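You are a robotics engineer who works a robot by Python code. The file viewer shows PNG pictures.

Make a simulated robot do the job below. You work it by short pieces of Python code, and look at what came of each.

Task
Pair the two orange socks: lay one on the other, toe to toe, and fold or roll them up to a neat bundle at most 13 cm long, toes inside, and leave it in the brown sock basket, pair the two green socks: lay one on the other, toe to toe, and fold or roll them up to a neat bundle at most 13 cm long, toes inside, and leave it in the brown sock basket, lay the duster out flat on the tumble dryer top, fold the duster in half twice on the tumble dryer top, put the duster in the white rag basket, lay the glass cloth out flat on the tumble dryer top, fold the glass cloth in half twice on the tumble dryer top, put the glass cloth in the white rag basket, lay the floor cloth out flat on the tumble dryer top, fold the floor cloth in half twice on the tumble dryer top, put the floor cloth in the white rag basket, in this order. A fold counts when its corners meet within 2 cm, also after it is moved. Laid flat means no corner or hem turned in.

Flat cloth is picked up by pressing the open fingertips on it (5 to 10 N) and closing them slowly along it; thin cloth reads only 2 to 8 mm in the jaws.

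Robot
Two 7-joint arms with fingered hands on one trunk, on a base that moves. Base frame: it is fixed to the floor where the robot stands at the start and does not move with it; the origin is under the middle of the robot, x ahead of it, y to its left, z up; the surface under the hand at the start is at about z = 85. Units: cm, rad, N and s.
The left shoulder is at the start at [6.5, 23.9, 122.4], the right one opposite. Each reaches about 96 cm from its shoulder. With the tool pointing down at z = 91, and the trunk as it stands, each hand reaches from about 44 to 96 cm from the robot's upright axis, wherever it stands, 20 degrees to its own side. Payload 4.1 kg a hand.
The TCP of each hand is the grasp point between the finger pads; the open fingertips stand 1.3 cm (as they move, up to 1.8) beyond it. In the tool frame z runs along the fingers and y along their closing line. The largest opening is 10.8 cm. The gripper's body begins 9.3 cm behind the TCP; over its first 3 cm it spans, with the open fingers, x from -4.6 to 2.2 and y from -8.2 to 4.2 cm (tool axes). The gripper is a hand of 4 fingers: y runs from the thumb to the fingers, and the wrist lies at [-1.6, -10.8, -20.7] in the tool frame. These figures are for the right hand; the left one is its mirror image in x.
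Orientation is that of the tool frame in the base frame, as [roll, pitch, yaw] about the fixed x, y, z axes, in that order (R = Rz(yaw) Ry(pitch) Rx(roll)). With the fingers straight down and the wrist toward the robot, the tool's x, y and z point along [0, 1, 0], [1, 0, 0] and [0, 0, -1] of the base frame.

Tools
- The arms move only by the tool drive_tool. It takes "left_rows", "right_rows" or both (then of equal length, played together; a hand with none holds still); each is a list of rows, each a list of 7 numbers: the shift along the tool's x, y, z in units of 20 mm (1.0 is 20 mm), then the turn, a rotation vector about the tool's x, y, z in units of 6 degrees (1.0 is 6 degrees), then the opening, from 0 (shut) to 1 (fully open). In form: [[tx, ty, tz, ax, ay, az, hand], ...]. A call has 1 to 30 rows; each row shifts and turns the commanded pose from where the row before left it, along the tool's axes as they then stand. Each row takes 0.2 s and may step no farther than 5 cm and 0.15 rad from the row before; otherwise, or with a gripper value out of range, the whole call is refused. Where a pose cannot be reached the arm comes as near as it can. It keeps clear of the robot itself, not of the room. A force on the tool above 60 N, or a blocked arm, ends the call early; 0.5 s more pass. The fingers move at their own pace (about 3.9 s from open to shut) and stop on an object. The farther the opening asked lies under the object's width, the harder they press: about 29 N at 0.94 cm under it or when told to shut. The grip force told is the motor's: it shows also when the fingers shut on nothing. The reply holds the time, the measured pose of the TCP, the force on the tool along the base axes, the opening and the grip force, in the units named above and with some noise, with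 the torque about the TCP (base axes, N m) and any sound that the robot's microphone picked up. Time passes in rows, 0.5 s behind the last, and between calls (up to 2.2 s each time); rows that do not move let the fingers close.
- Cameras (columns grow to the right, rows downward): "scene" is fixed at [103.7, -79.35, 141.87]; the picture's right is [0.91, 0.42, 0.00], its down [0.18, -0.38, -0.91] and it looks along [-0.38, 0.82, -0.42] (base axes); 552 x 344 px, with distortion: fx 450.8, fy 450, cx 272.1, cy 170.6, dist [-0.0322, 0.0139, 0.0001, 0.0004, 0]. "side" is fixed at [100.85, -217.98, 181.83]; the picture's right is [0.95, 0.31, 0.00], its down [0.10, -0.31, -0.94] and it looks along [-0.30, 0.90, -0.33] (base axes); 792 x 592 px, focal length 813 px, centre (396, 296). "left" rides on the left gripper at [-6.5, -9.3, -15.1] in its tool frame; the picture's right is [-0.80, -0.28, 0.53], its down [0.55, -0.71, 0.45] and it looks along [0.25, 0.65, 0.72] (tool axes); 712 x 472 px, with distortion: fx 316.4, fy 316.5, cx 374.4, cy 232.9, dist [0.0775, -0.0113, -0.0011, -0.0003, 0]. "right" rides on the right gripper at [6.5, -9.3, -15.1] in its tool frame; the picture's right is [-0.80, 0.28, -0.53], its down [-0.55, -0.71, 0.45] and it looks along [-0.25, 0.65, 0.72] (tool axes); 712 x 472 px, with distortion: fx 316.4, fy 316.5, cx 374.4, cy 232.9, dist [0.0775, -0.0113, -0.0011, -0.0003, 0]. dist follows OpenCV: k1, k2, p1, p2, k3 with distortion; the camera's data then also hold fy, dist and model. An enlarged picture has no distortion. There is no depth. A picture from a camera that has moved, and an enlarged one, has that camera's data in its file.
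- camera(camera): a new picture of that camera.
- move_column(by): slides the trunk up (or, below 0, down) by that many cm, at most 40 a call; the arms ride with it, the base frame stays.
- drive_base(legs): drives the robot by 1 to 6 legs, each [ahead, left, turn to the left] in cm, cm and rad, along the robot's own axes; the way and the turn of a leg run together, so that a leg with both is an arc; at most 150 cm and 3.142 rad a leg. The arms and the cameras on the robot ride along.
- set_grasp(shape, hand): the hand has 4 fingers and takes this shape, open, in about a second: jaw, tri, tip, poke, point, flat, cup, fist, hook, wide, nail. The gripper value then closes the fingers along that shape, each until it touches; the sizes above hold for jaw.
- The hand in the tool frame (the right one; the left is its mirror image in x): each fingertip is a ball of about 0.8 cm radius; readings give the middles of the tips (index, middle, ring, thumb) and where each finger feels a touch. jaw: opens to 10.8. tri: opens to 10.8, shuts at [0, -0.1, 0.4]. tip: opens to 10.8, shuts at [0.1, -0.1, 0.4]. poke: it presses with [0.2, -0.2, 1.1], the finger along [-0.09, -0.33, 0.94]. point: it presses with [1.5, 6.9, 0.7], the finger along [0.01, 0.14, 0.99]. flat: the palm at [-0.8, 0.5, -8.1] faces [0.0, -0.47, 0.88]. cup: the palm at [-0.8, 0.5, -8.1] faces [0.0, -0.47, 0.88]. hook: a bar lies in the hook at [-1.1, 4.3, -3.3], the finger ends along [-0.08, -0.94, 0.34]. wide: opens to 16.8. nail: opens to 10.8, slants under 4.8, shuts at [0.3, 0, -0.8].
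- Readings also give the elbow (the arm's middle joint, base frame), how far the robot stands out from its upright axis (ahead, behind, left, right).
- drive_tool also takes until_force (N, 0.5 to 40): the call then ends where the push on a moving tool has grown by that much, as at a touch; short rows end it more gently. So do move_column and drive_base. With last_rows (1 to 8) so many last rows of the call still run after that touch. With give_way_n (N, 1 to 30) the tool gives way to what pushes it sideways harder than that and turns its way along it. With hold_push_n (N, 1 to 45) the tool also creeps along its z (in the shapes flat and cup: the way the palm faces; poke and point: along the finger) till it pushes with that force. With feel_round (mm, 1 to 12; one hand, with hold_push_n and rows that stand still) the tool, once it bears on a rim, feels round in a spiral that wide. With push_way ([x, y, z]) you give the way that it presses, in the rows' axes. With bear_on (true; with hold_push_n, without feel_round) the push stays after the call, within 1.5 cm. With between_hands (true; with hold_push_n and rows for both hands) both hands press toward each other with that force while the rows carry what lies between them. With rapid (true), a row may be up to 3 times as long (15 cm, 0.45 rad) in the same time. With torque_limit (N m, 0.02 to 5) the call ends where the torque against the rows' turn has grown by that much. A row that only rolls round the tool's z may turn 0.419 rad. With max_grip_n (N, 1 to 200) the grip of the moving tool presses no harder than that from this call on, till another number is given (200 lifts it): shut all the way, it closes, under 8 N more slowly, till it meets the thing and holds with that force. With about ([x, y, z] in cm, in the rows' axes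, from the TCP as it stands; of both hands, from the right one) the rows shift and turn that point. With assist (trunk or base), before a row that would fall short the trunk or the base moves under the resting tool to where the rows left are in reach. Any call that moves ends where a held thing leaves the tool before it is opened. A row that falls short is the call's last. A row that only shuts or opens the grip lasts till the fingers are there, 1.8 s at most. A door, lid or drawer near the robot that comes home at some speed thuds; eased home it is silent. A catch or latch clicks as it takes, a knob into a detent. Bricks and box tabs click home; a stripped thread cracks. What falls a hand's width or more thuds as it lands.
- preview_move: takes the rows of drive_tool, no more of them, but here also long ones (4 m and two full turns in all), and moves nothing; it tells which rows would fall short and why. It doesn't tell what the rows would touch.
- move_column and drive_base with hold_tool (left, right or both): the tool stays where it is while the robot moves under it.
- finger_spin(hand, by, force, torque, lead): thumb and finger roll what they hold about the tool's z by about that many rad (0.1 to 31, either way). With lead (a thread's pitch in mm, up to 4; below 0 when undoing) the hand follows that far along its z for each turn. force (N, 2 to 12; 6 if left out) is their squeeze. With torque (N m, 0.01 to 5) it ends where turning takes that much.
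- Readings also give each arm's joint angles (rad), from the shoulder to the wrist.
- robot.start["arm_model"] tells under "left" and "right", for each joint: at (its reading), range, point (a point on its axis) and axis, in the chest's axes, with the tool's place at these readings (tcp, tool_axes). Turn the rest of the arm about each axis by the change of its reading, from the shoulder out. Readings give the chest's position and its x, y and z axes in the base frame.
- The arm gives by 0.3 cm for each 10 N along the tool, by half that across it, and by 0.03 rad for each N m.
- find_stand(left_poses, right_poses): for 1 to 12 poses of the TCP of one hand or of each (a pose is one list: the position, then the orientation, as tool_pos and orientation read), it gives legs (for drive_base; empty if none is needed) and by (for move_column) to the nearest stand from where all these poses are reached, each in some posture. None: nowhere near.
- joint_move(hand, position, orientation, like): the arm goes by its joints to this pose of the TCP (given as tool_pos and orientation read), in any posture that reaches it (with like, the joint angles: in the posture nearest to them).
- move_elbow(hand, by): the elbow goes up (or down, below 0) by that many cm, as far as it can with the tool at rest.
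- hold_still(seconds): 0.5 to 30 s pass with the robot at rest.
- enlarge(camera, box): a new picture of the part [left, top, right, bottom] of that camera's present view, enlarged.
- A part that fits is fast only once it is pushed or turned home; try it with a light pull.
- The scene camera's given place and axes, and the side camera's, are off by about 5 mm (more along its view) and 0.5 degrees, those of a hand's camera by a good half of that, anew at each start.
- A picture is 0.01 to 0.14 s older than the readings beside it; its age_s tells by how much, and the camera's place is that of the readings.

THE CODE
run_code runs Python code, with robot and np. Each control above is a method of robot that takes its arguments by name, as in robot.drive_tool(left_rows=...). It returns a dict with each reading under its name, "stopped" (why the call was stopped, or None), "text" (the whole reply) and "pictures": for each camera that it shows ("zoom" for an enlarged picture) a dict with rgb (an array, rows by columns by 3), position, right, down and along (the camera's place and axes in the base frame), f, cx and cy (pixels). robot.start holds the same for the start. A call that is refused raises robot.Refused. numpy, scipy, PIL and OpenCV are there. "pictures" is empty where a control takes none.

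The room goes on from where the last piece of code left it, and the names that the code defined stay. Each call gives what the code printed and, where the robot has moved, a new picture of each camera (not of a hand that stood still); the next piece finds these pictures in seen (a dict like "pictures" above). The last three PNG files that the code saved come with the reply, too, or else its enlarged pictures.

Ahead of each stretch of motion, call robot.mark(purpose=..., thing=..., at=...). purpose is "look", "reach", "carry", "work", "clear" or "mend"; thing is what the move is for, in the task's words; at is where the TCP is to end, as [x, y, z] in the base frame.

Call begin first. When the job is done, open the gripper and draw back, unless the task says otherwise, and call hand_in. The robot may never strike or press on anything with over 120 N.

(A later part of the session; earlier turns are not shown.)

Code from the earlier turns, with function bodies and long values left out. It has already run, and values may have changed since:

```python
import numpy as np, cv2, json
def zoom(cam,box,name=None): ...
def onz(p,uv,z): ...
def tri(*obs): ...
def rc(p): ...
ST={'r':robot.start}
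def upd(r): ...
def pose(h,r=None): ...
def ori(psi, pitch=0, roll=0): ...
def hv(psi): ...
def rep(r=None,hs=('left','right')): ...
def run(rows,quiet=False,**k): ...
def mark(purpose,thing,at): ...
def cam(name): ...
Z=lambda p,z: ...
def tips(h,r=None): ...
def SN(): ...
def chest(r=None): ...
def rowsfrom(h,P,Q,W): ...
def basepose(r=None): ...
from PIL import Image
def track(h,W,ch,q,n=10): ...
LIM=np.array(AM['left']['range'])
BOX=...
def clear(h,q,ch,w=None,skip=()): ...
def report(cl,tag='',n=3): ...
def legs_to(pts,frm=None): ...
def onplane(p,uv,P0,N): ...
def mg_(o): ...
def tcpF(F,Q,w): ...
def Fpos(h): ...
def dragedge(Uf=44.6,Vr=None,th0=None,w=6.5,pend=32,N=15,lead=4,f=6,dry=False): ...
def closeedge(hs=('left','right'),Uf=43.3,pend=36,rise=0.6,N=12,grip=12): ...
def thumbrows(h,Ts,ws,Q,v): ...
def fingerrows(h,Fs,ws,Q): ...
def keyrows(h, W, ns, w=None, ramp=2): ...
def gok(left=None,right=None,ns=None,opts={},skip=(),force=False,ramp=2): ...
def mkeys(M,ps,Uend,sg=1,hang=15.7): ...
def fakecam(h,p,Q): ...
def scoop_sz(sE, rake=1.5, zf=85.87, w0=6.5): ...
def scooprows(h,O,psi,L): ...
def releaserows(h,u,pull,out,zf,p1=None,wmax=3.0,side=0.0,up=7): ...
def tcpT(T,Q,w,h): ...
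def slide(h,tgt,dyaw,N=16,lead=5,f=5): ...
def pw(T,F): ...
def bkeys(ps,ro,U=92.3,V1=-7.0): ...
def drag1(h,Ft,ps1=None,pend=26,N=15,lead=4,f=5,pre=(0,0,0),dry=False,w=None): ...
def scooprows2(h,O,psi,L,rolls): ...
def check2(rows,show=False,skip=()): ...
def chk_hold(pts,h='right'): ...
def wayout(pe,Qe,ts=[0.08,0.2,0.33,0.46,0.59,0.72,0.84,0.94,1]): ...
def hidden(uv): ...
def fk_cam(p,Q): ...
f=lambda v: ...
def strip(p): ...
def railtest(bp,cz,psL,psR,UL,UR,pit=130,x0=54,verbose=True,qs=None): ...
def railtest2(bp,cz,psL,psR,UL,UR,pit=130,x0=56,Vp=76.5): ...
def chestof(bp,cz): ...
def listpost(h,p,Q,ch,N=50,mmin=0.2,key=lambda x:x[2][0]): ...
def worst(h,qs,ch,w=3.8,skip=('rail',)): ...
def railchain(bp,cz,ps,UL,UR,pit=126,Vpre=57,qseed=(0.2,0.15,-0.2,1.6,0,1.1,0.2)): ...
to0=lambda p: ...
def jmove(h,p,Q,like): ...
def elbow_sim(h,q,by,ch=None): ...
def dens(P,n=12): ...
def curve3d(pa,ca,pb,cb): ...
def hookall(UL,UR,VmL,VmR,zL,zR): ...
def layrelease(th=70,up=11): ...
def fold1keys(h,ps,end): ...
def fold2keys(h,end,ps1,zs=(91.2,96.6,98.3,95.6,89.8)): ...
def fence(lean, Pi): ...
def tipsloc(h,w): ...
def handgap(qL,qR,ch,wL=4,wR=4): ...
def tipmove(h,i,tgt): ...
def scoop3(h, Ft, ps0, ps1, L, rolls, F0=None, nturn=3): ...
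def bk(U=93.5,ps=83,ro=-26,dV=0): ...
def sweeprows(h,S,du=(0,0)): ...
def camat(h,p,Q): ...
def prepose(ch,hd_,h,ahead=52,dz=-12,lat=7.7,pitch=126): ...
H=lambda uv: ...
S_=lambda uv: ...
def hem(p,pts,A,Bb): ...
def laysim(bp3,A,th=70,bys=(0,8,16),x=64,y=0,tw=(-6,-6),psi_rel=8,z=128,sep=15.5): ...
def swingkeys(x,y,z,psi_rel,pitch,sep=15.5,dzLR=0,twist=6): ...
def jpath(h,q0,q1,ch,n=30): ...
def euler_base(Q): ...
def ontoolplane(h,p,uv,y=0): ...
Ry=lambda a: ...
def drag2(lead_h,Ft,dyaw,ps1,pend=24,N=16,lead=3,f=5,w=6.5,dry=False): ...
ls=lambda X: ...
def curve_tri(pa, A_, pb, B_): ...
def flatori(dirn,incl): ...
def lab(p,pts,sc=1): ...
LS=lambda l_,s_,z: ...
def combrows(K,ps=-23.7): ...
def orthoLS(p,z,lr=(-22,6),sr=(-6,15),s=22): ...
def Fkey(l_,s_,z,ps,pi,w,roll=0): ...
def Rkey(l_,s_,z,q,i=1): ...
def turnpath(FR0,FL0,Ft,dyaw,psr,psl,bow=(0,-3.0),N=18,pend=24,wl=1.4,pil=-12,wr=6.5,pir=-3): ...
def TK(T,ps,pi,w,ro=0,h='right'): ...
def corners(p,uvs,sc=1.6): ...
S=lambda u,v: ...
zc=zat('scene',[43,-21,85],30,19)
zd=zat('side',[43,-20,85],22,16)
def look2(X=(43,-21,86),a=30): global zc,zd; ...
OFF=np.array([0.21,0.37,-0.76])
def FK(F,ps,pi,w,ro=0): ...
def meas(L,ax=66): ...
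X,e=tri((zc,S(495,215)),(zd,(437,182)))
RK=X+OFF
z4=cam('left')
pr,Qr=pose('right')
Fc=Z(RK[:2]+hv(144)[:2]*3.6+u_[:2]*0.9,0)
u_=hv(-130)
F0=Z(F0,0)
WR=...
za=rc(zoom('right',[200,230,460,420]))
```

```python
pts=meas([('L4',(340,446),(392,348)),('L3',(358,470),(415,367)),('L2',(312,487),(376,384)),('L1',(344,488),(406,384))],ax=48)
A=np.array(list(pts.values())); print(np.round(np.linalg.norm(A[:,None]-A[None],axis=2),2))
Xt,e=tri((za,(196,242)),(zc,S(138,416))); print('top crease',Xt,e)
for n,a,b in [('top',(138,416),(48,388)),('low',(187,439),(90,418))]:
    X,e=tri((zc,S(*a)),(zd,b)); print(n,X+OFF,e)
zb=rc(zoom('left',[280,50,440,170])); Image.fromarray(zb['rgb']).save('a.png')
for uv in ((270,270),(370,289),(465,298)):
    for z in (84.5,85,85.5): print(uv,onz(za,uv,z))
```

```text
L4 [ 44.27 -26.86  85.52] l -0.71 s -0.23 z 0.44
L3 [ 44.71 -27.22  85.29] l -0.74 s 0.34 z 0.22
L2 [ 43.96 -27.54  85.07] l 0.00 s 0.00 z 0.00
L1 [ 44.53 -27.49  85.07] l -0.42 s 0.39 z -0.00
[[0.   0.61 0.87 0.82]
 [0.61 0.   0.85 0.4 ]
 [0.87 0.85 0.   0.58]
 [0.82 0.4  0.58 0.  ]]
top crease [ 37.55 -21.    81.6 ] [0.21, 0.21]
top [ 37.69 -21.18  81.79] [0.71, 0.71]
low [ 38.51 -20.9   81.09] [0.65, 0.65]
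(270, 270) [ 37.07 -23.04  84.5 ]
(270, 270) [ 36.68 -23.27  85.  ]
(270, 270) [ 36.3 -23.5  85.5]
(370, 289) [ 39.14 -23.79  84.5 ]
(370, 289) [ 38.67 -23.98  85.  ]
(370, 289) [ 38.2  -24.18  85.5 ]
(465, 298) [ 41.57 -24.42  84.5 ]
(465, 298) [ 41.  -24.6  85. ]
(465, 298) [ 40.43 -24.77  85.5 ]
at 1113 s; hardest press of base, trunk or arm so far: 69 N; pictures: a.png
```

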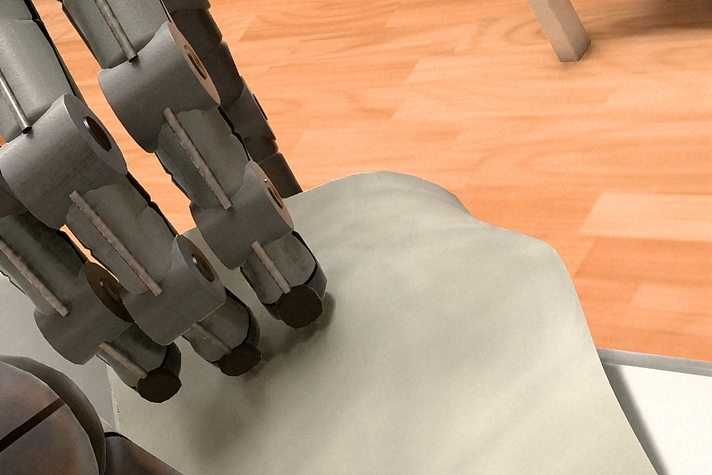

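```python
H=np.array([39.95,-24.25,0]); a_=hv(48)
Ls=[(-1.2,83.3,26,7.5,0),(-0.6,82.8,32,6.95,0),(0.2,82.5,38,6.4,-2),(1.05,82.4,44,5.85,-5),(1.8,82.5,48,5.3,-8),(2.35,82.9,50,4.75,-11),(2.65,83.5,51,4.2,-14),(2.9,84.1,51,3.65,-17),(3.15,84.6,51,3.1,-19),(3.4,85.05,50,2.55,-21),(3.6,85.4,49,2.0,-22),(3.75,85.7,47,1.4,-22),(3.85,85.9,46,0.7,-22),(3.85,86,45,0,-22),(3.85,86,45,0,-22),(3.85,86,45,0,-22)]
P=[];Qs=[]
for i,(t,z,pi,w,ro) in enumerate(Ls):
    lat=0.6*max(0,1-i/4); p,q,_=TK(Z(H+a_*t+hv(-42)*lat,z),50+min(i,3)*0.67,pi,w,ro); P.append(p); Qs.append(q); T=tipsloc('right',w)@q.T+p; print(T[3].round(1),T[0].round(1),T[1].round(1),T[2].round(1))
rows=rowsfrom('right',P,Qs,[x[3] for x in Ls]); ok=check2(rows); t=robot.preview_move(**rows)['text']; print(t[:40],np.abs(np.array(rows['right_rows']))[:,:6].max(0).round(2))
mark('reach','floor cloth',P[-1])
if ok and 'every row' in t: r=run(rows,max_grip_n=12)
print(tips('right')); look2((43,-21,87),36)
za=rc(zoom('right',[220,170,500,400])); Image.fromarray(za['rgb']).save('a.png')
```

```text
[ 39.6 -25.5  83.3] [ 43.9 -18.3  87.2] [ 45.3 -19.5  87.2] [ 46.6 -20.7  87.5]
[ 39.9 -25.   82.8] [ 43.5 -18.4  87.2] [ 45.  -19.6  87.2] [ 46.2 -20.9  87.5]
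[ 40.3 -24.3  82.5] [ 43.3 -18.4  87.3] [ 44.8 -19.6  87.4] [ 46.  -20.9  87.7]
[ 40.8 -23.6  82.4] [ 43.2 -18.4  87.4] [ 44.6 -19.6  87.5] [ 45.8 -21.   87.9]
[ 41.2 -22.9  82.5] [ 43.2 -18.3  87.4] [ 44.6 -19.6  87.6] [ 45.7 -21.   88. ]
[ 41.5 -22.5  82.9] [ 43.3 -18.3  87.6] [ 44.6 -19.7  87.8] [ 45.6 -21.1  88.2]
[ 41.7 -22.3  83.5] [ 43.3 -18.4  87.8] [ 44.6 -19.8  88.1] [ 45.5 -21.3  88.5]
[ 41.9 -22.1  84.1] [ 43.4 -18.5  87.9] [ 44.5 -20.   88.3] [ 45.4 -21.5  88.8]
[ 42.1 -21.9  84.6] [ 43.4 -18.6  88. ] [ 44.5 -20.1  88.4] [ 45.3 -21.6  88.9]
[ 42.2 -21.7  85. ] [ 43.4 -18.7  87.9] [ 44.5 -20.2  88.4] [ 45.2 -21.7  89. ]
[ 42.4 -21.6  85.4] [ 43.4 -18.8  87.8] [ 44.4 -20.3  88.3] [ 45.2 -21.8  88.9]
[ 42.5 -21.5  85.7] [ 43.3 -19.   87.6] [ 44.4 -20.5  88.1] [ 45.1 -22.   88.7]
[ 42.5 -21.4  85.9] [ 43.1 -19.3  87.3] [ 44.2 -20.8  87.7] [ 45.  -22.3  88.4]
[ 42.5 -21.4  86. ] [ 42.9 -19.7  86.8] [ 43.9 -21.2  87.3] [ 44.7 -22.7  88. ]
[ 42.5 -21.4  86. ] [ 42.9 -19.7  86.8] [ 43.9 -21.2  87.3] [ 44.7 -22.7  88. ]
[ 42.5 -21.4  86. ] [ 42.9 -19.7  86.8] [ 43.9 -21.2  87.3] [ 44.7 -22.7  88. ]
 chk right n 16 margin 0.53(j4) err 0.00 elb [ -6. -47.  97.] q [-0.22  0.36 -0.79  1.84 -0.51  0.06  0.34]
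  clear right machines 4.5, panel 5.0, sink 9.1
  hands apart 8.6 (row 0)
every row is in reach
right fingertips a [0.07 0.19 0.14 1.   0.5  0.12]
right p [ 42.71 -20.92  86.83] psi 51.7 z [ 0.7   0.29 -0.65] w 0.0 gf 12.4 F [ 0.83 -0.75  0.2 ] elb [ -6. -47.  97.] q [-0.23  0.36 -0.79  1.84 -0.47  0.06  0.3 ]
  > right_touch: [-, -, -, [-0.68, -1.7, 1.3]]
[[ 42.83 -19.75  86.69]
 [ 43.83 -21.23  87.05]
 [ 44.39 -23.1   87.49]
 [ 42.4  -21.61  85.57]]
at 1117 s; hardest press of base, trunk or arm so far: 69 N; pictures: scene, right, side, b.png, c.png, a.png
```

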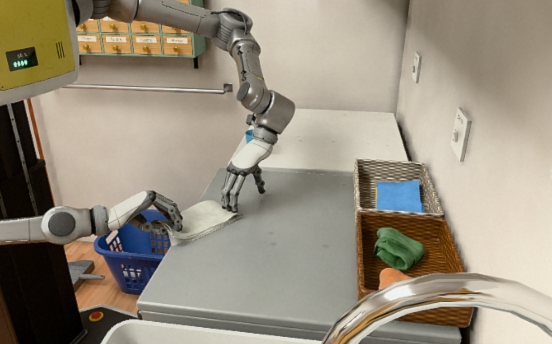

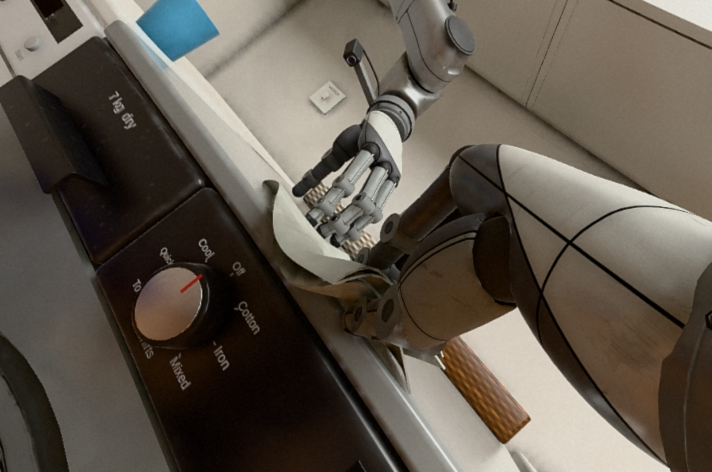

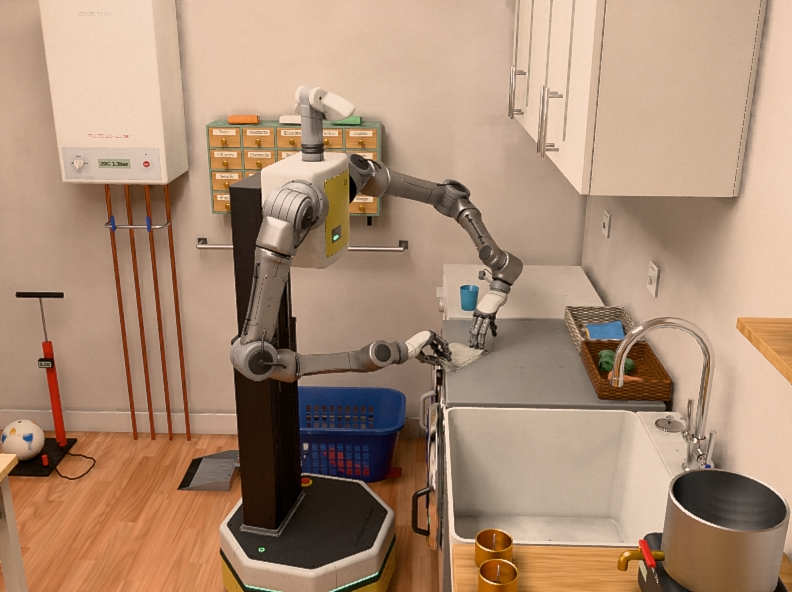

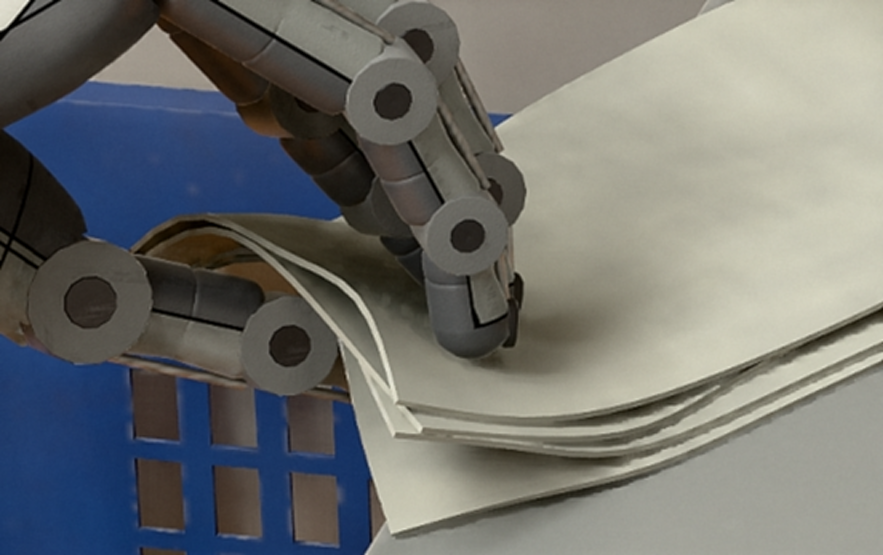

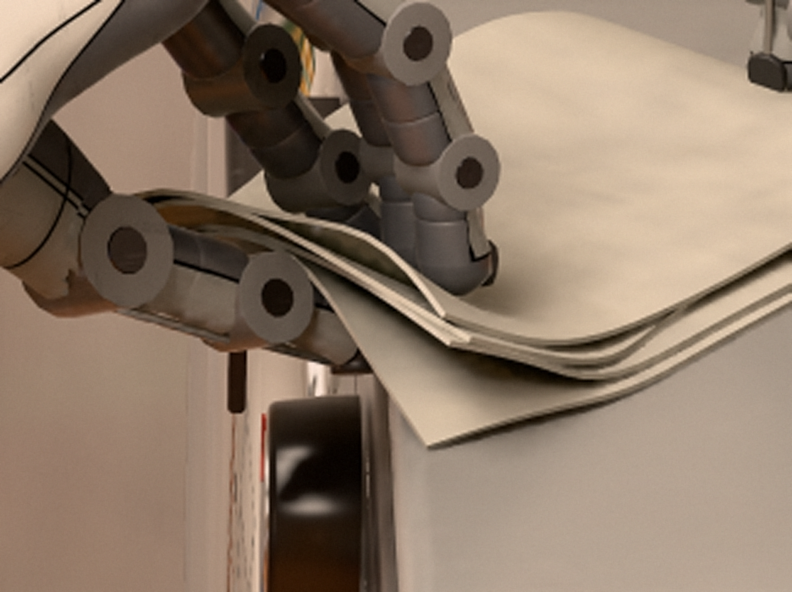

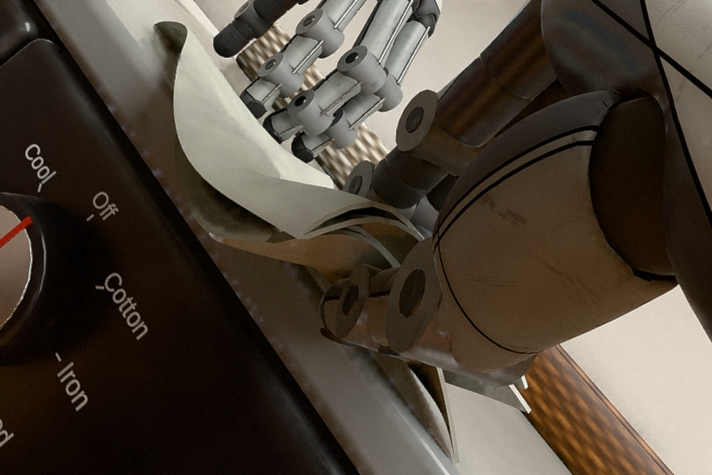

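```python
pl,Ql=pose('left'); pr,Qr=pose('right')
WL=[(pl+[0.4,0.6,3.2],Ql,10),(np.array([58,1.5,98.]),ori(-102,10,-2),8.5),(np.array([58.5,6.5,105.5]),ori(-72,32,-6),7),(np.array([57,9.2,110.5]),ori(-44,58,-11),6),(np.array([55,10,113.3]),ori(-22,78,-15),5),(np.array([54,10,114.]),ori(-13,85,-17),5)]
WR=[(pr+[0.02,0.05,0.35],Qr,0),(np.array([43.4,-19.8,91.]),ori(52,45,-22),0),(np.array([46.2,-15.6,97.5]),ori(53,45,-22),0),(np.array([50.3,-11.3,103.5]),ori(55,45,-22),0),(np.array([56.5,-10,108.]),ori(58,45,-22),0),(np.array([65,-11,109.]),ori(60,45,-22),0)]
mark('carry','floor cloth',WR[-1][0])
r=gok(left=WL,right=WR,ns=[3,5,5,5,5,5])
print(tips('right'))
look2((66,-9,101),60)
```

```text
chk left n 30 margin 0.00(j5) err 0.00 elb [  3.  28. 101.] q [-0.4   0.43  0.32  2.24  2.78 -0.4  -2.01]
  clear left machines 8.5, cup 9.9, cabinet 14.1
 chk right n 30 margin 0.41(j4) err 0.00 elb [ 26. -50. 106.] q [ 0.65  0.35 -0.96  1.81  0.02 -0.44  0.44]
  clear right machines 6.6, panel 7.0, doors 13.4
  hands apart 11.1 (row 0)
  step 2.2 cm 7.2 deg
left p [ 53.89   9.53 113.82] psi -24.6 z [ 0.86 -0.5  -0.09] w 5.05 gf 0.1 F [-2.43 -0.88  1.5 ] elb [ 2. 24. 99.] q [-0.38  0.29  0.37  2.3   2.41 -0.45 -1.7 ]
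right p [ 65.   -10.94 108.84] psi 60.3 z [ 0.65  0.38 -0.66] w 0.0 gf 5.9 F [ 0.47 -1.27 -4.7 ] elb [ 26. -50. 106.] q [ 0.65  0.36 -0.97  1.81  0.   -0.44  0.46]
[[ 64.87  -9.91 108.54]
 [ 66.14 -11.16 109.01]
 [ 66.97 -12.74 109.69]
 [ 64.73 -11.69 107.45]]
at 1124 s; hardest press of base, trunk or arm so far: 69 N; pictures: scene, right, left, side, b.png, c.png
```

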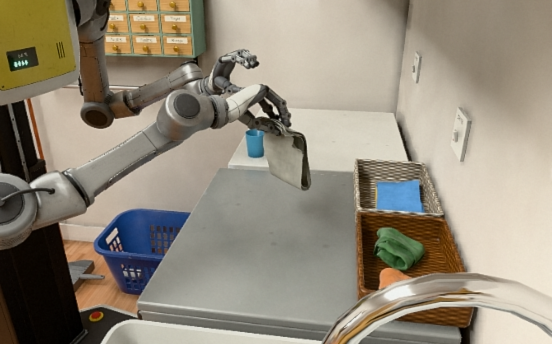

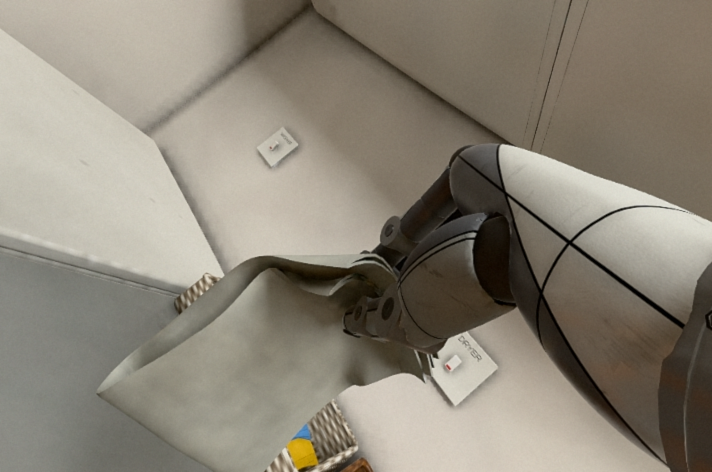

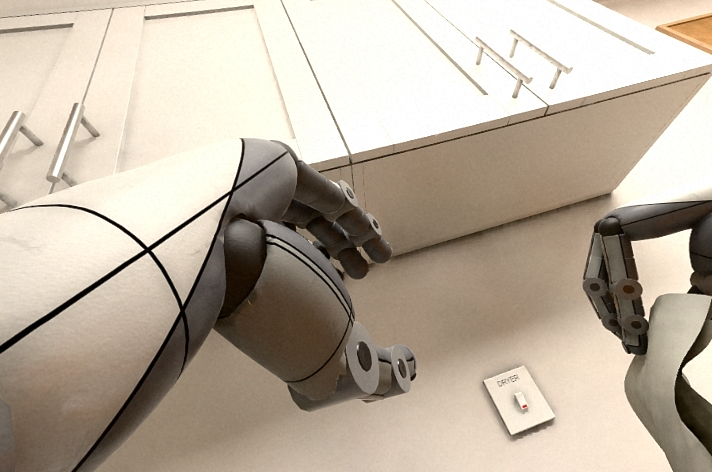

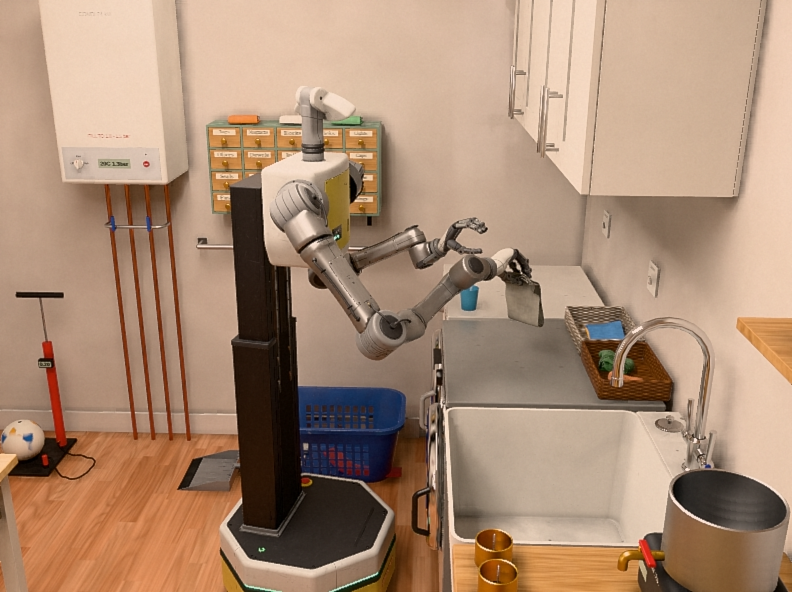

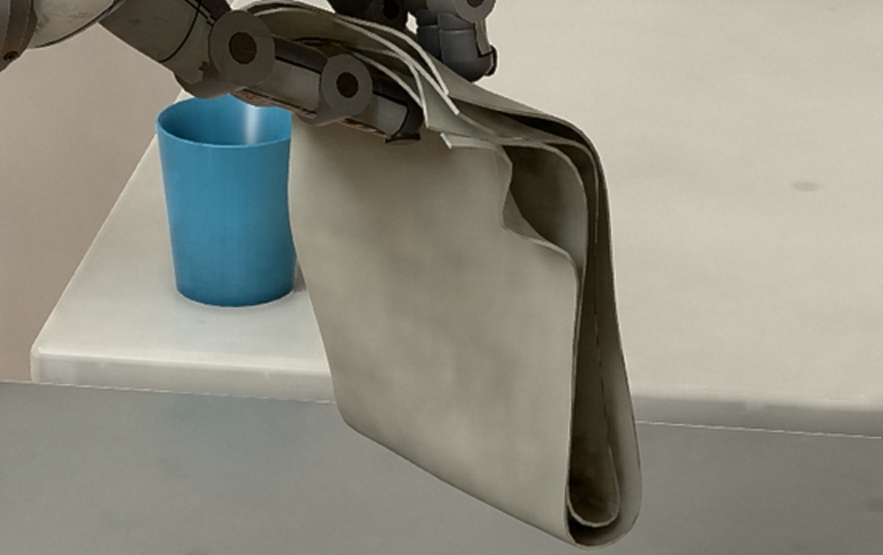

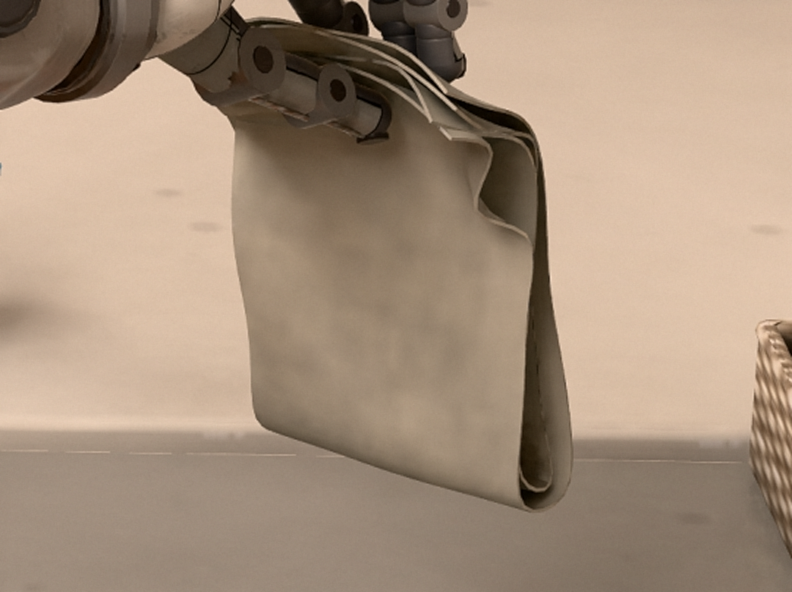

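```python
pts={}
for n,a,b in [('kink',(345,421),(258,425)),('loop',(600,547),(540,511)),('L4',(459,113),(456,109)),('L2',(428,127),(431,121)),('L1',(449,147),(449,138))]:
    X,e=tri((zc,S(*a)),(zd,b)); pts[n]=X+OFF; print(n,X+OFF,X+OFF-pose('right')[0],e)
r_=cam('right'); print(tri((r_,(97,393)),(zc,S(345,421))))
d=pts['loop']-pts['kink']; print('bottom edge heading',np.degrees(np.arctan2(d[1],d[0])),np.linalg.norm(d))
print(basepose()); q,chn=chk_hold([(4.5,-7.5,22)])
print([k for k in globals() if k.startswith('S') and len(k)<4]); 
for k in ('S_','S1','S2','S3','SW'):
    if k in globals(): print(k,globals()[k])
```

```text
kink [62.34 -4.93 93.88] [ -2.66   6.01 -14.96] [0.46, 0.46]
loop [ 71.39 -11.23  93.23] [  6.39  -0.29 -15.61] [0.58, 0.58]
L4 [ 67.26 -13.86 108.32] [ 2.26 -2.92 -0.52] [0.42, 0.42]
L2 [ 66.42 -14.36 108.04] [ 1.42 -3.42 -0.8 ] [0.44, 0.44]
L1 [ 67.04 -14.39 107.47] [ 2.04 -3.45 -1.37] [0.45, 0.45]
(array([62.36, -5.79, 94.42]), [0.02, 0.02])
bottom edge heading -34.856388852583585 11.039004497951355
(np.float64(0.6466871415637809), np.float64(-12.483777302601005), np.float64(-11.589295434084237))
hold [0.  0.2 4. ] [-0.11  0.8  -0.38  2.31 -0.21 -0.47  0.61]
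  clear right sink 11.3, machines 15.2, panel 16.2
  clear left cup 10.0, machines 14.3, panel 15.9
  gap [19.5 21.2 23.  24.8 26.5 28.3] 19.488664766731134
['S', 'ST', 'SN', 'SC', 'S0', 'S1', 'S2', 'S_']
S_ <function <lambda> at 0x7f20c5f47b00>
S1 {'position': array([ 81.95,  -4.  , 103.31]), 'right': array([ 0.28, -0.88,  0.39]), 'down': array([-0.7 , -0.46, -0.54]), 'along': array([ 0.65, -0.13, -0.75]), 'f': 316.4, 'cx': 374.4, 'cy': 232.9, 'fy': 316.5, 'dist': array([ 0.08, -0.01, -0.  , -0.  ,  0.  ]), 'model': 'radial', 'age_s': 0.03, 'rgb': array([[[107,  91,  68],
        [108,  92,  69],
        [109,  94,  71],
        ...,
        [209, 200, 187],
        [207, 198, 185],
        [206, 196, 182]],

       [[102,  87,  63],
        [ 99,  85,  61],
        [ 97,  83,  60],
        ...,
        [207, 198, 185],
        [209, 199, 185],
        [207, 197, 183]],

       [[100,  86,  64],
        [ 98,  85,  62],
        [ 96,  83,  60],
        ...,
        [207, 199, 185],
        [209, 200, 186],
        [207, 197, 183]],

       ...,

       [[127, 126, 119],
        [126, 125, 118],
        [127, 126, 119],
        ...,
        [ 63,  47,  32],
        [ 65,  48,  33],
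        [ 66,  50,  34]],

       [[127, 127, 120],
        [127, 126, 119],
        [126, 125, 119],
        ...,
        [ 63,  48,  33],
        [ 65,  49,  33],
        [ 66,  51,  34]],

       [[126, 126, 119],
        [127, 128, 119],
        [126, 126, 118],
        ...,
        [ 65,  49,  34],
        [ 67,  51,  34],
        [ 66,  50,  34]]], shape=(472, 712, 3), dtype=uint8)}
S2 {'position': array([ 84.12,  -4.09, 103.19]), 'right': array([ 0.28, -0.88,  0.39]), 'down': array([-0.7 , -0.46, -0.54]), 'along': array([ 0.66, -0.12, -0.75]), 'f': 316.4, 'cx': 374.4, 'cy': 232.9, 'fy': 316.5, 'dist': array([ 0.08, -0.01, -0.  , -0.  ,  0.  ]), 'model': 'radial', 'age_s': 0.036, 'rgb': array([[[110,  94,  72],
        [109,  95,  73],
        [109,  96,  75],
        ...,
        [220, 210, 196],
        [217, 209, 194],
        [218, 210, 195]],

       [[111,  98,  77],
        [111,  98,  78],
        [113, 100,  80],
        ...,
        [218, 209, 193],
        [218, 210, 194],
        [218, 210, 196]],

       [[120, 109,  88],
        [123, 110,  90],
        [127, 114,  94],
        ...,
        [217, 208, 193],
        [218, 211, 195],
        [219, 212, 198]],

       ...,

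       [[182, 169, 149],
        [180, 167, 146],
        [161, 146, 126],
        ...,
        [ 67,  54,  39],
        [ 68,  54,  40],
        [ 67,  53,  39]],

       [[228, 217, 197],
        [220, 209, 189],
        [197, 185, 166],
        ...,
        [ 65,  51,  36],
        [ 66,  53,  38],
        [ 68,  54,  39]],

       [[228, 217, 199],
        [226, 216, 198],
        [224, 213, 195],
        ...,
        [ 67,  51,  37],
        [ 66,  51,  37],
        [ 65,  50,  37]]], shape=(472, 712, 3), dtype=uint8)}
at 1124 s; hardest press of base, trunk or arm so far: 69 N; pictures: none, as the robot has not moved
```

```python
print(S if not callable(S) else 'S is lambda now'); 
for k in ('S0','SN','SC'):
    v=globals()[k]; print(k,type(v), v if not isinstance(v,dict) else '')
print({k:np.round(v,1).tolist() for k,v in BOX.items() if k in ('baskets','wallU','sink')})
for ps in (83,88,93):
  for ro in (-26,-33):
    W=[(np.array([79,-5,110.]),ori(70,45,-24)),(np.array([93.5,6.3,104.2]),ori(ps,46,ro)),(np.array([94.3,4,96.8]),ori(ps,43,ro)),(np.array([94,-1.5,91.4]),ori(ps,31,ro)),(np.array([94,-4.5,90.6]),ori(ps,18,ro))]
    o=track('right',W,chn,q); print(ps,ro,np.round(mg_(o),2),o[19][0],o[-1][0],end=' '); report([clear('right',a[0],chn,w=2) for a in o],'right')
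```

```text
S is lambda now
S0 <class 'dict'> 
SN <class 'function'> <function SN at 0x7f20c777c4a0>
SC <class 'list'> [(38.6, 80.9, 39, 6.3), (39.5, 80.5, 45, 6.0), (40.4, 80.5, 50, 5.5), (41.0, 80.7, 54, 5.0), (41.2, 81.5, 57, 4.5), (41.3, 82.5, 58, 4.0), (41.4, 83.5, 58, 3.4), (41.5, 84.4, 56, 2.8), (41.7, 85.0, 53, 2.2), (41.9, 85.4, 50, 1.6), (42.1, 85.6, 47, 1.0), (42.2, 85.7, 44, 0.4), (42.2, 85.8, 42, 0.0), (42.2, 85.8, 42, 0.0), (42.2, 85.8, 42, 0.0)]
{'sink': [[41, 110], [-250, -47], [0, 88]], 'baskets': [[82.5, 102.0], [-43.0, 15.5], [85.0, 91.5]], 'wallU': [[102, 200], [-300, 200], [0, 300]]}
83 -26 [0.   0.24 4.  ] [ 0.87  0.68 -1.05  0.96  0.3   0.4   0.53] [ 0.95  0.75 -1.49  0.76  0.16  0.41  0.73]   clear right baskets 2.5, wallU 4.3, machines 8.3
83 -33 [0.   0.24 4.  ] [ 0.77  0.62 -0.83  1.04  0.18  0.26  0.41] [ 0.85  0.75 -1.28  0.88  0.08  0.25  0.58]   clear right baskets 2.2, wallU 4.5, machines 6.9
88 -26 [0.   0.24 4.  ] [ 0.94  0.68 -1.18  0.84  0.33  0.57  0.59] [ 0.98  0.7  -1.54  0.62  0.15  0.58  0.74]   clear right baskets 2.0, wallU 4.4, machines 8.3
88 -33 [0.   0.24 4.  ] [ 0.84  0.65 -0.97  0.95  0.24  0.41  0.46] [ 0.89  0.74 -1.35  0.78  0.09  0.4   0.58]   clear right baskets 1.4, wallU 4.5, machines 6.9
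93 -26 [0.87 0.   3.  ] [ 1.    0.64 -1.31  0.67  0.35  0.76  0.66] [ 1.    0.44 -2.57  0.03  1.1   0.99  0.76]   clear right baskets 2.0, wallU 4.7, machines 8.5
93 -33 [0.   0.24 4.  ] [ 0.9   0.66 -1.1   0.84  0.27  0.57  0.51] [ 0.92  0.71 -1.41  0.66  0.09  0.56  0.58]   clear right baskets 0.8, wallU 4.6, machines 6.9
at 1124 s; hardest press of base, trunk or arm so far: 69 N; pictures: none, as the robot has not moved
```

```python
q,chn=chk_hold([(4.8,-7.5,22)])
mark('carry','floor cloth',(94.2,7.3,105.2))
r=upd(robot.drive_base(legs=legs_to([(4.8,-7.5,22)]),hold_tool='right')); print(np.round(basepose(),1),r['stopped']); rep(r)
if not r['stopped']:
    WR=[(np.array([79,-5,110.8]),ori(70,45,-24),0),(np.array([91,3.2,109.3]),ori(82,46,-26),0),(np.array([94.0,7.0,105.6]),ori(88,46,-26),0)]
    r=gok(right=WR,ns=[6,6,5])
look2((94,8,95),60)
```

```text
hold [0.   0.19 4.  ] [-0.12  0.8  -0.38  2.32 -0.21 -0.48  0.61]
  clear right sink 11.2, machines 15.1, panel 16.1
  clear left cup 10.0, machines 14.3, panel 15.9
  gap [19.5 21.2 23.  24.7 26.5 28.3] 19.47902816486552
[ 4.5 -7.3 20.8] None
left p [ 38.19  39.4  113.9 ] psi 6.9 z [ 1.    0.03 -0.09] w 5.05 gf 0.0 F [-1.32 -3.99  1.1 ] elb [-13.  24.  99.] q [-0.38  0.3   0.37  2.3   2.41 -0.45 -1.7 ]
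right p [ 64.89 -12.62 108.89] psi 58.9 z [ 0.66  0.37 -0.65] w 0.0 gf 5.9 F [ 0.38 -1.25 -3.3 ] elb [ 28. -53. 106.] q [-0.12  0.81 -0.36  2.32 -0.19 -0.46  0.6 ]
 chk right n 19 margin 0.22(j4) err 0.00 elb [ 56. -30. 120.] q [ 1.01  0.66 -1.27  0.81  0.41  0.58  0.59]
  clear right wallU 4.9, sink 12.5, baskets 12.6
  hands apart 52.5 (row 0)
  step 2.8 cm 1.8 deg
right p [ 93.97   7.13 105.65] psi 88.2 z [ 0.46  0.63 -0.63] w 0.0 gf 5.4 F [ 0.62 -0.38 -3.6 ] elb [ 56. -30. 120.] q [ 1.01  0.67 -1.26  0.83  0.41  0.57  0.58]
at 1135 s; hardest press of base, trunk or arm so far: 69 N; pictures: scene, right, left, side, b.png, c.png
```

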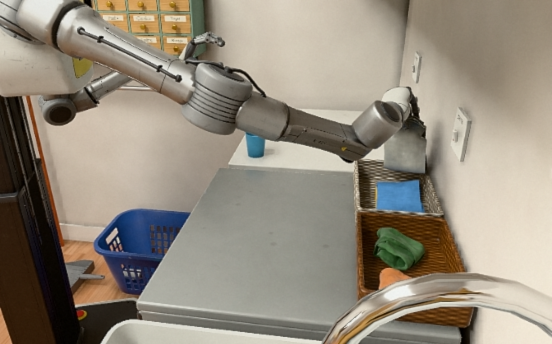

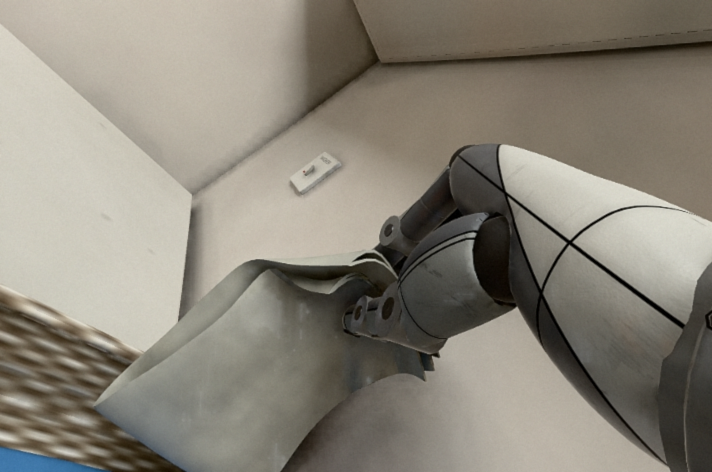

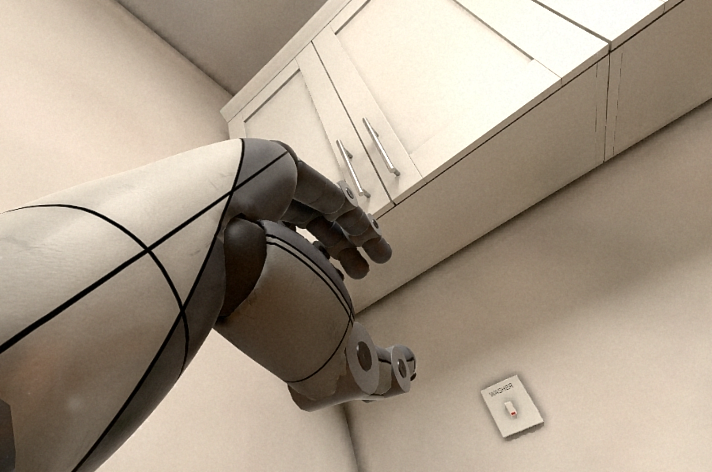

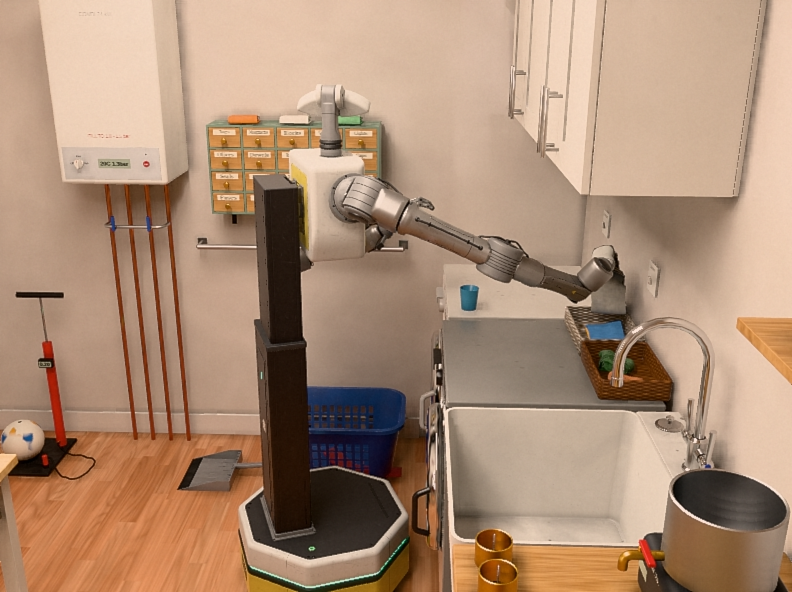

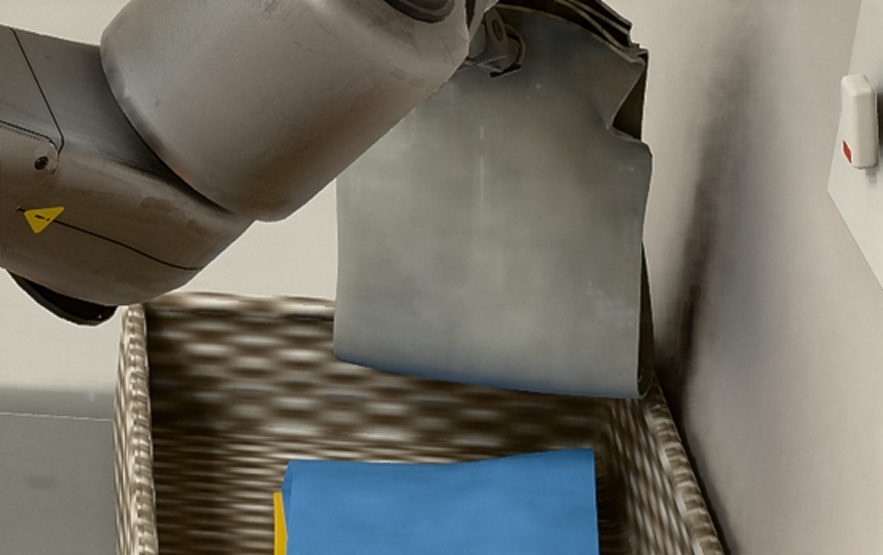

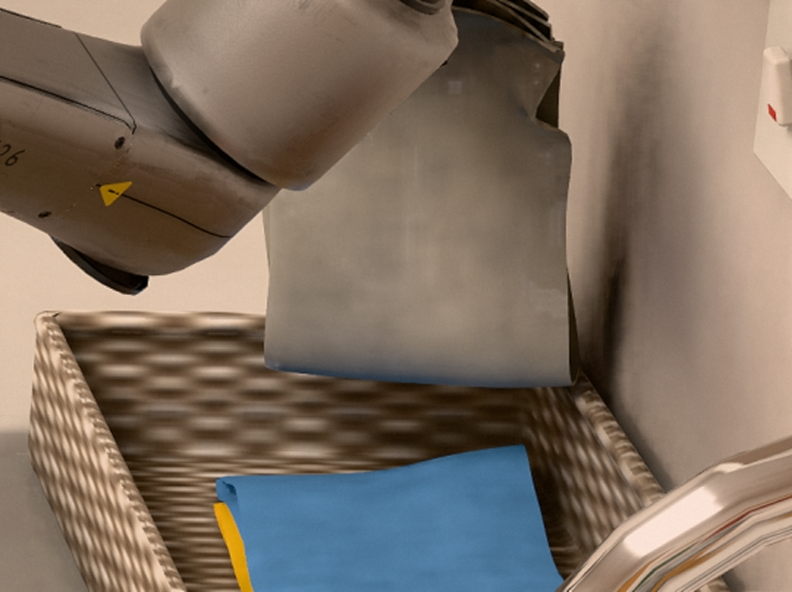

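```python
r_=cam('right')
for n,a,b in [('kink',(334,356),(266,367)),('loop',(645,398),(572,386)),('blue -U',(289,461),(222,478)),('blue +U',(593,449),(526,446)),('rim corner',(145,303),(60,318))]:
    X,e=tri((zc,S(*a)),(zd,b)); print(n,X+OFF,e)
print(tri((r_,(94,405)),(zc,S(334,356))))
ax=hv(84); T0=np.array([94.0,7.0,0])
KL=[(0.2,103.8,46),(-1.2,101.8,46),(-3.4,99.3,45),(-6.0,96.6,42),(-8.3,94.0,37),(-9.7,92.0,33),(-10.1,90.9,31)]
WR=[(Z(T0+ax*d+[0.1,0,0],z),ori(88-2*i/6,pi,-26),0) for i,(d,z,pi) in enumerate(KL)]
rows=keyrows('right',WR,[2,2,2,2,2,2,2]); check2(rows); print(robot.preview_move(**rows)['text'][:200]); print(WR[-1][0])
```

```text
kink [90.79 12.21 89.82] [0.57, 0.57]
loop [100.8    6.65  91.38] [0.71, 0.71]
blue -U [89.41 11.3  85.77] [0.62, 0.62]
blue +U [99.62  7.94 88.6 ] [0.63, 0.63]
rim corner [83.82 15.85 90.11] [0.71, 0.71]
(array([90.77, 11.32, 90.19]), [0.15, 0.15])
 chk right n 16 margin 0.62(j4) err 0.00 elb [ 54. -32. 116.] q [ 0.9   0.66 -1.41  0.65  0.35  0.63  0.54]
  clear right baskets 2.5, wallU 4.8, machines 7.9
  hands apart 58.5 (row 4)
every row is in reach
right fingertips at the last pose, as now bent (base frame): [[89.6, 22.8, 90.3], [91.3, 22.8, 91.1], [93.0, 22.2, 92.0], [90.8, 21.1, 89.7]]
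[93.04 -3.04 90.9 ]
at 1135 s; hardest press of base, trunk or arm so far: 69 N; pictures: scene, side
```

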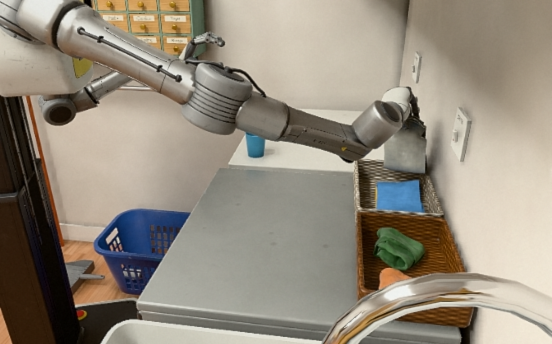

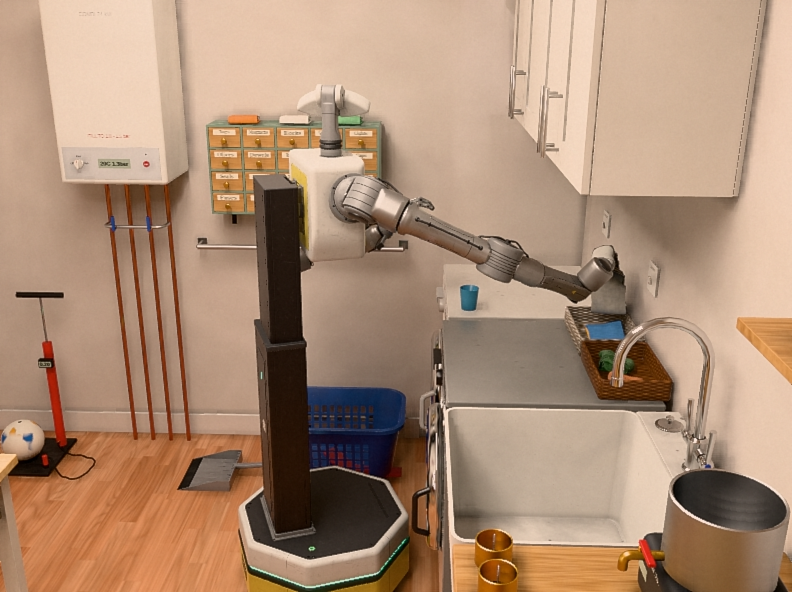

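```python
ch=chest(); qr=np.array(ST['r']['right_joint angles'])
for ps,ro in ((88,-26),(86,-22),(82,-18),(86,-18),(78,-12),(82,-14),(90,-22)):
    W=[(np.array([93.6,7,104.2]),ori(ps,46,ro)),(np.array([93.3,1,96.6]),ori(ps,42,ro)),(np.array([92.8,-3,90.9]),ori(ps,31,ro)),(np.array([92.5,-6.5,90.3]),ori(ps-3,18,ro))]
    o=track('right',W,ch,qr); print(ps,ro,'axis %.0f'%(ps+1.1*(ro+22)-4),np.round(mg_(o),2),o[29][0],o[-1][0],end=' '); report([clear('right',a[0],ch,w=2) for a in o],'right')
print(LIM.round(2))
```

```text
88 -26 axis 80 [0.   0.52 4.  ] [ 0.92  0.62 -1.46  0.55  0.36  0.72  0.56] [ 0.96  0.78 -1.54  0.82  0.22  0.43  0.67]   clear right baskets 2.1, wallU 4.9, machines 7.8
86 -22 axis 82 [0.   0.43 4.  ] [ 0.95  0.59 -1.54  0.47  0.38  0.77  0.66] [ 0.99  0.77 -1.61  0.77  0.23  0.48  0.77]   clear right baskets 2.6, wallU 4.9, machines 8.5
82 -18 axis 82 [0.   0.46 4.  ] [ 0.96  0.61 -1.55  0.49  0.39  0.74  0.72] [ 1.02  0.76 -1.65  0.76  0.25  0.47  0.86]   clear right baskets 3.2, wallU 4.9, machines 9.2
86 -18 axis 86 [0.09 0.2  3.  ] [ 1.08  0.5  -2.37  0.35  1.18  0.98  0.64] [ 1.21  0.73 -2.18  0.81  0.92  0.61  0.54]   clear right baskets 2.9, wallU 4.9, machines 9.2
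78 -12 axis 85 [0.   0.31 4.  ] [ 0.98  0.55 -1.67  0.34  0.45  0.84  0.86] [ 1.04  0.73 -1.72  0.68  0.25  0.55  1.01]   clear right baskets 3.4, wallU 4.7, machines 9.9
82 -14 axis 87 [0.07 0.25 4.  ] [ 1.07  0.51 -2.3   0.35  1.09  0.95  0.73] [ 1.18  0.72 -2.12  0.77  0.8   0.6   0.7 ]   clear right baskets 3.4, wallU 4.8, machines 9.8
90 -22 axis 86 [0.12 0.03 3.  ] [ 1.1   0.49 -2.53  0.36  1.36  1.03  0.55] [ 1.29  0.68 -2.41  0.87  1.23  0.69  0.32]   clear right baskets 2.3, wallU 4.9, machines 8.6
[[-1.15  2.97]
 [-0.4   2.57]
 [-2.57  2.57]
 [ 0.03  2.51]
 [-2.86  2.86]
 [-2.01  2.01]
 [-3.    3.  ]]
at 1135 s; hardest press of base, trunk or arm so far: 69 N; pictures: none, as the robot has not moved
```

```python
for ps,ro in ((81,-16),(80,-15)):
    W=[(np.array([93.6,7,104.2]),ori(ps,46,ro)),(np.array([93.3,1,96.6]),ori(ps,42,ro)),(np.array([92.8,-3,90.9]),ori(ps,31,ro)),(np.array([92.5,-6.5,90.3]),ori(ps,18,ro))]
    o=track('right',W,ch,qr); print(ps,ro,'axis %.0f'%(ps+1.1*(ro+22)-4),np.round(mg_(o),2),o[29][0],o[-1][0],end=' '); report([clear('right',a[0],ch,w=2) for a in o],'right')
WR=[(np.array([93.8,6.9,105.2]),ori(84,46,-20),0),(np.array([93.7,6.8,104.5]),ori(81,46,-16),0)]
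mark('carry','floor cloth',(92.8,-3,90.9))
r=gok(right=WR,ns=[2,3])
look2((94,6,93),56); r_=cam('right'); Image.fromarray(r_['rgb']).save('a.png')
```

```text
81 -16 axis 84 [0.  0.4 4. ] [ 0.97  0.58 -1.6   0.43  0.41  0.78  0.77] [ 1.04  0.72 -1.72  0.64  0.25  0.61  0.91]   clear right baskets 3.3, wallU 4.8, machines 9.5
80 -15 axis 84 [0.  0.4 4. ] [ 0.97  0.59 -1.6   0.44  0.41  0.78  0.79] [ 1.04  0.72 -1.73  0.63  0.25  0.61  0.94]   clear right baskets 3.3, wallU 4.8, machines 9.7
 chk right n 7 margin 0.75(j4) err 0.00 elb [ 57. -30. 120.] q [ 1.03  0.66 -1.34  0.78  0.44  0.6   0.72]
  clear right wallU 4.9, baskets 12.5, cupboard 17.8
  hands apart 59.4 (row 0)
  step 0.3 cm 2.1 deg
right p [ 93.67   6.83 104.46] psi 80.9 z [ 0.38  0.64 -0.66] w 0.0 gf 5.4 F [ 0.72  0.73 -1.5 ] elb [ 57. -30. 120.] q [ 1.03  0.66 -1.33  0.78  0.43  0.6   0.71]
at 1137 s; hardest press of base, trunk or arm so far: 69 N; pictures: scene, right, side, b.png, c.png, a.png
```

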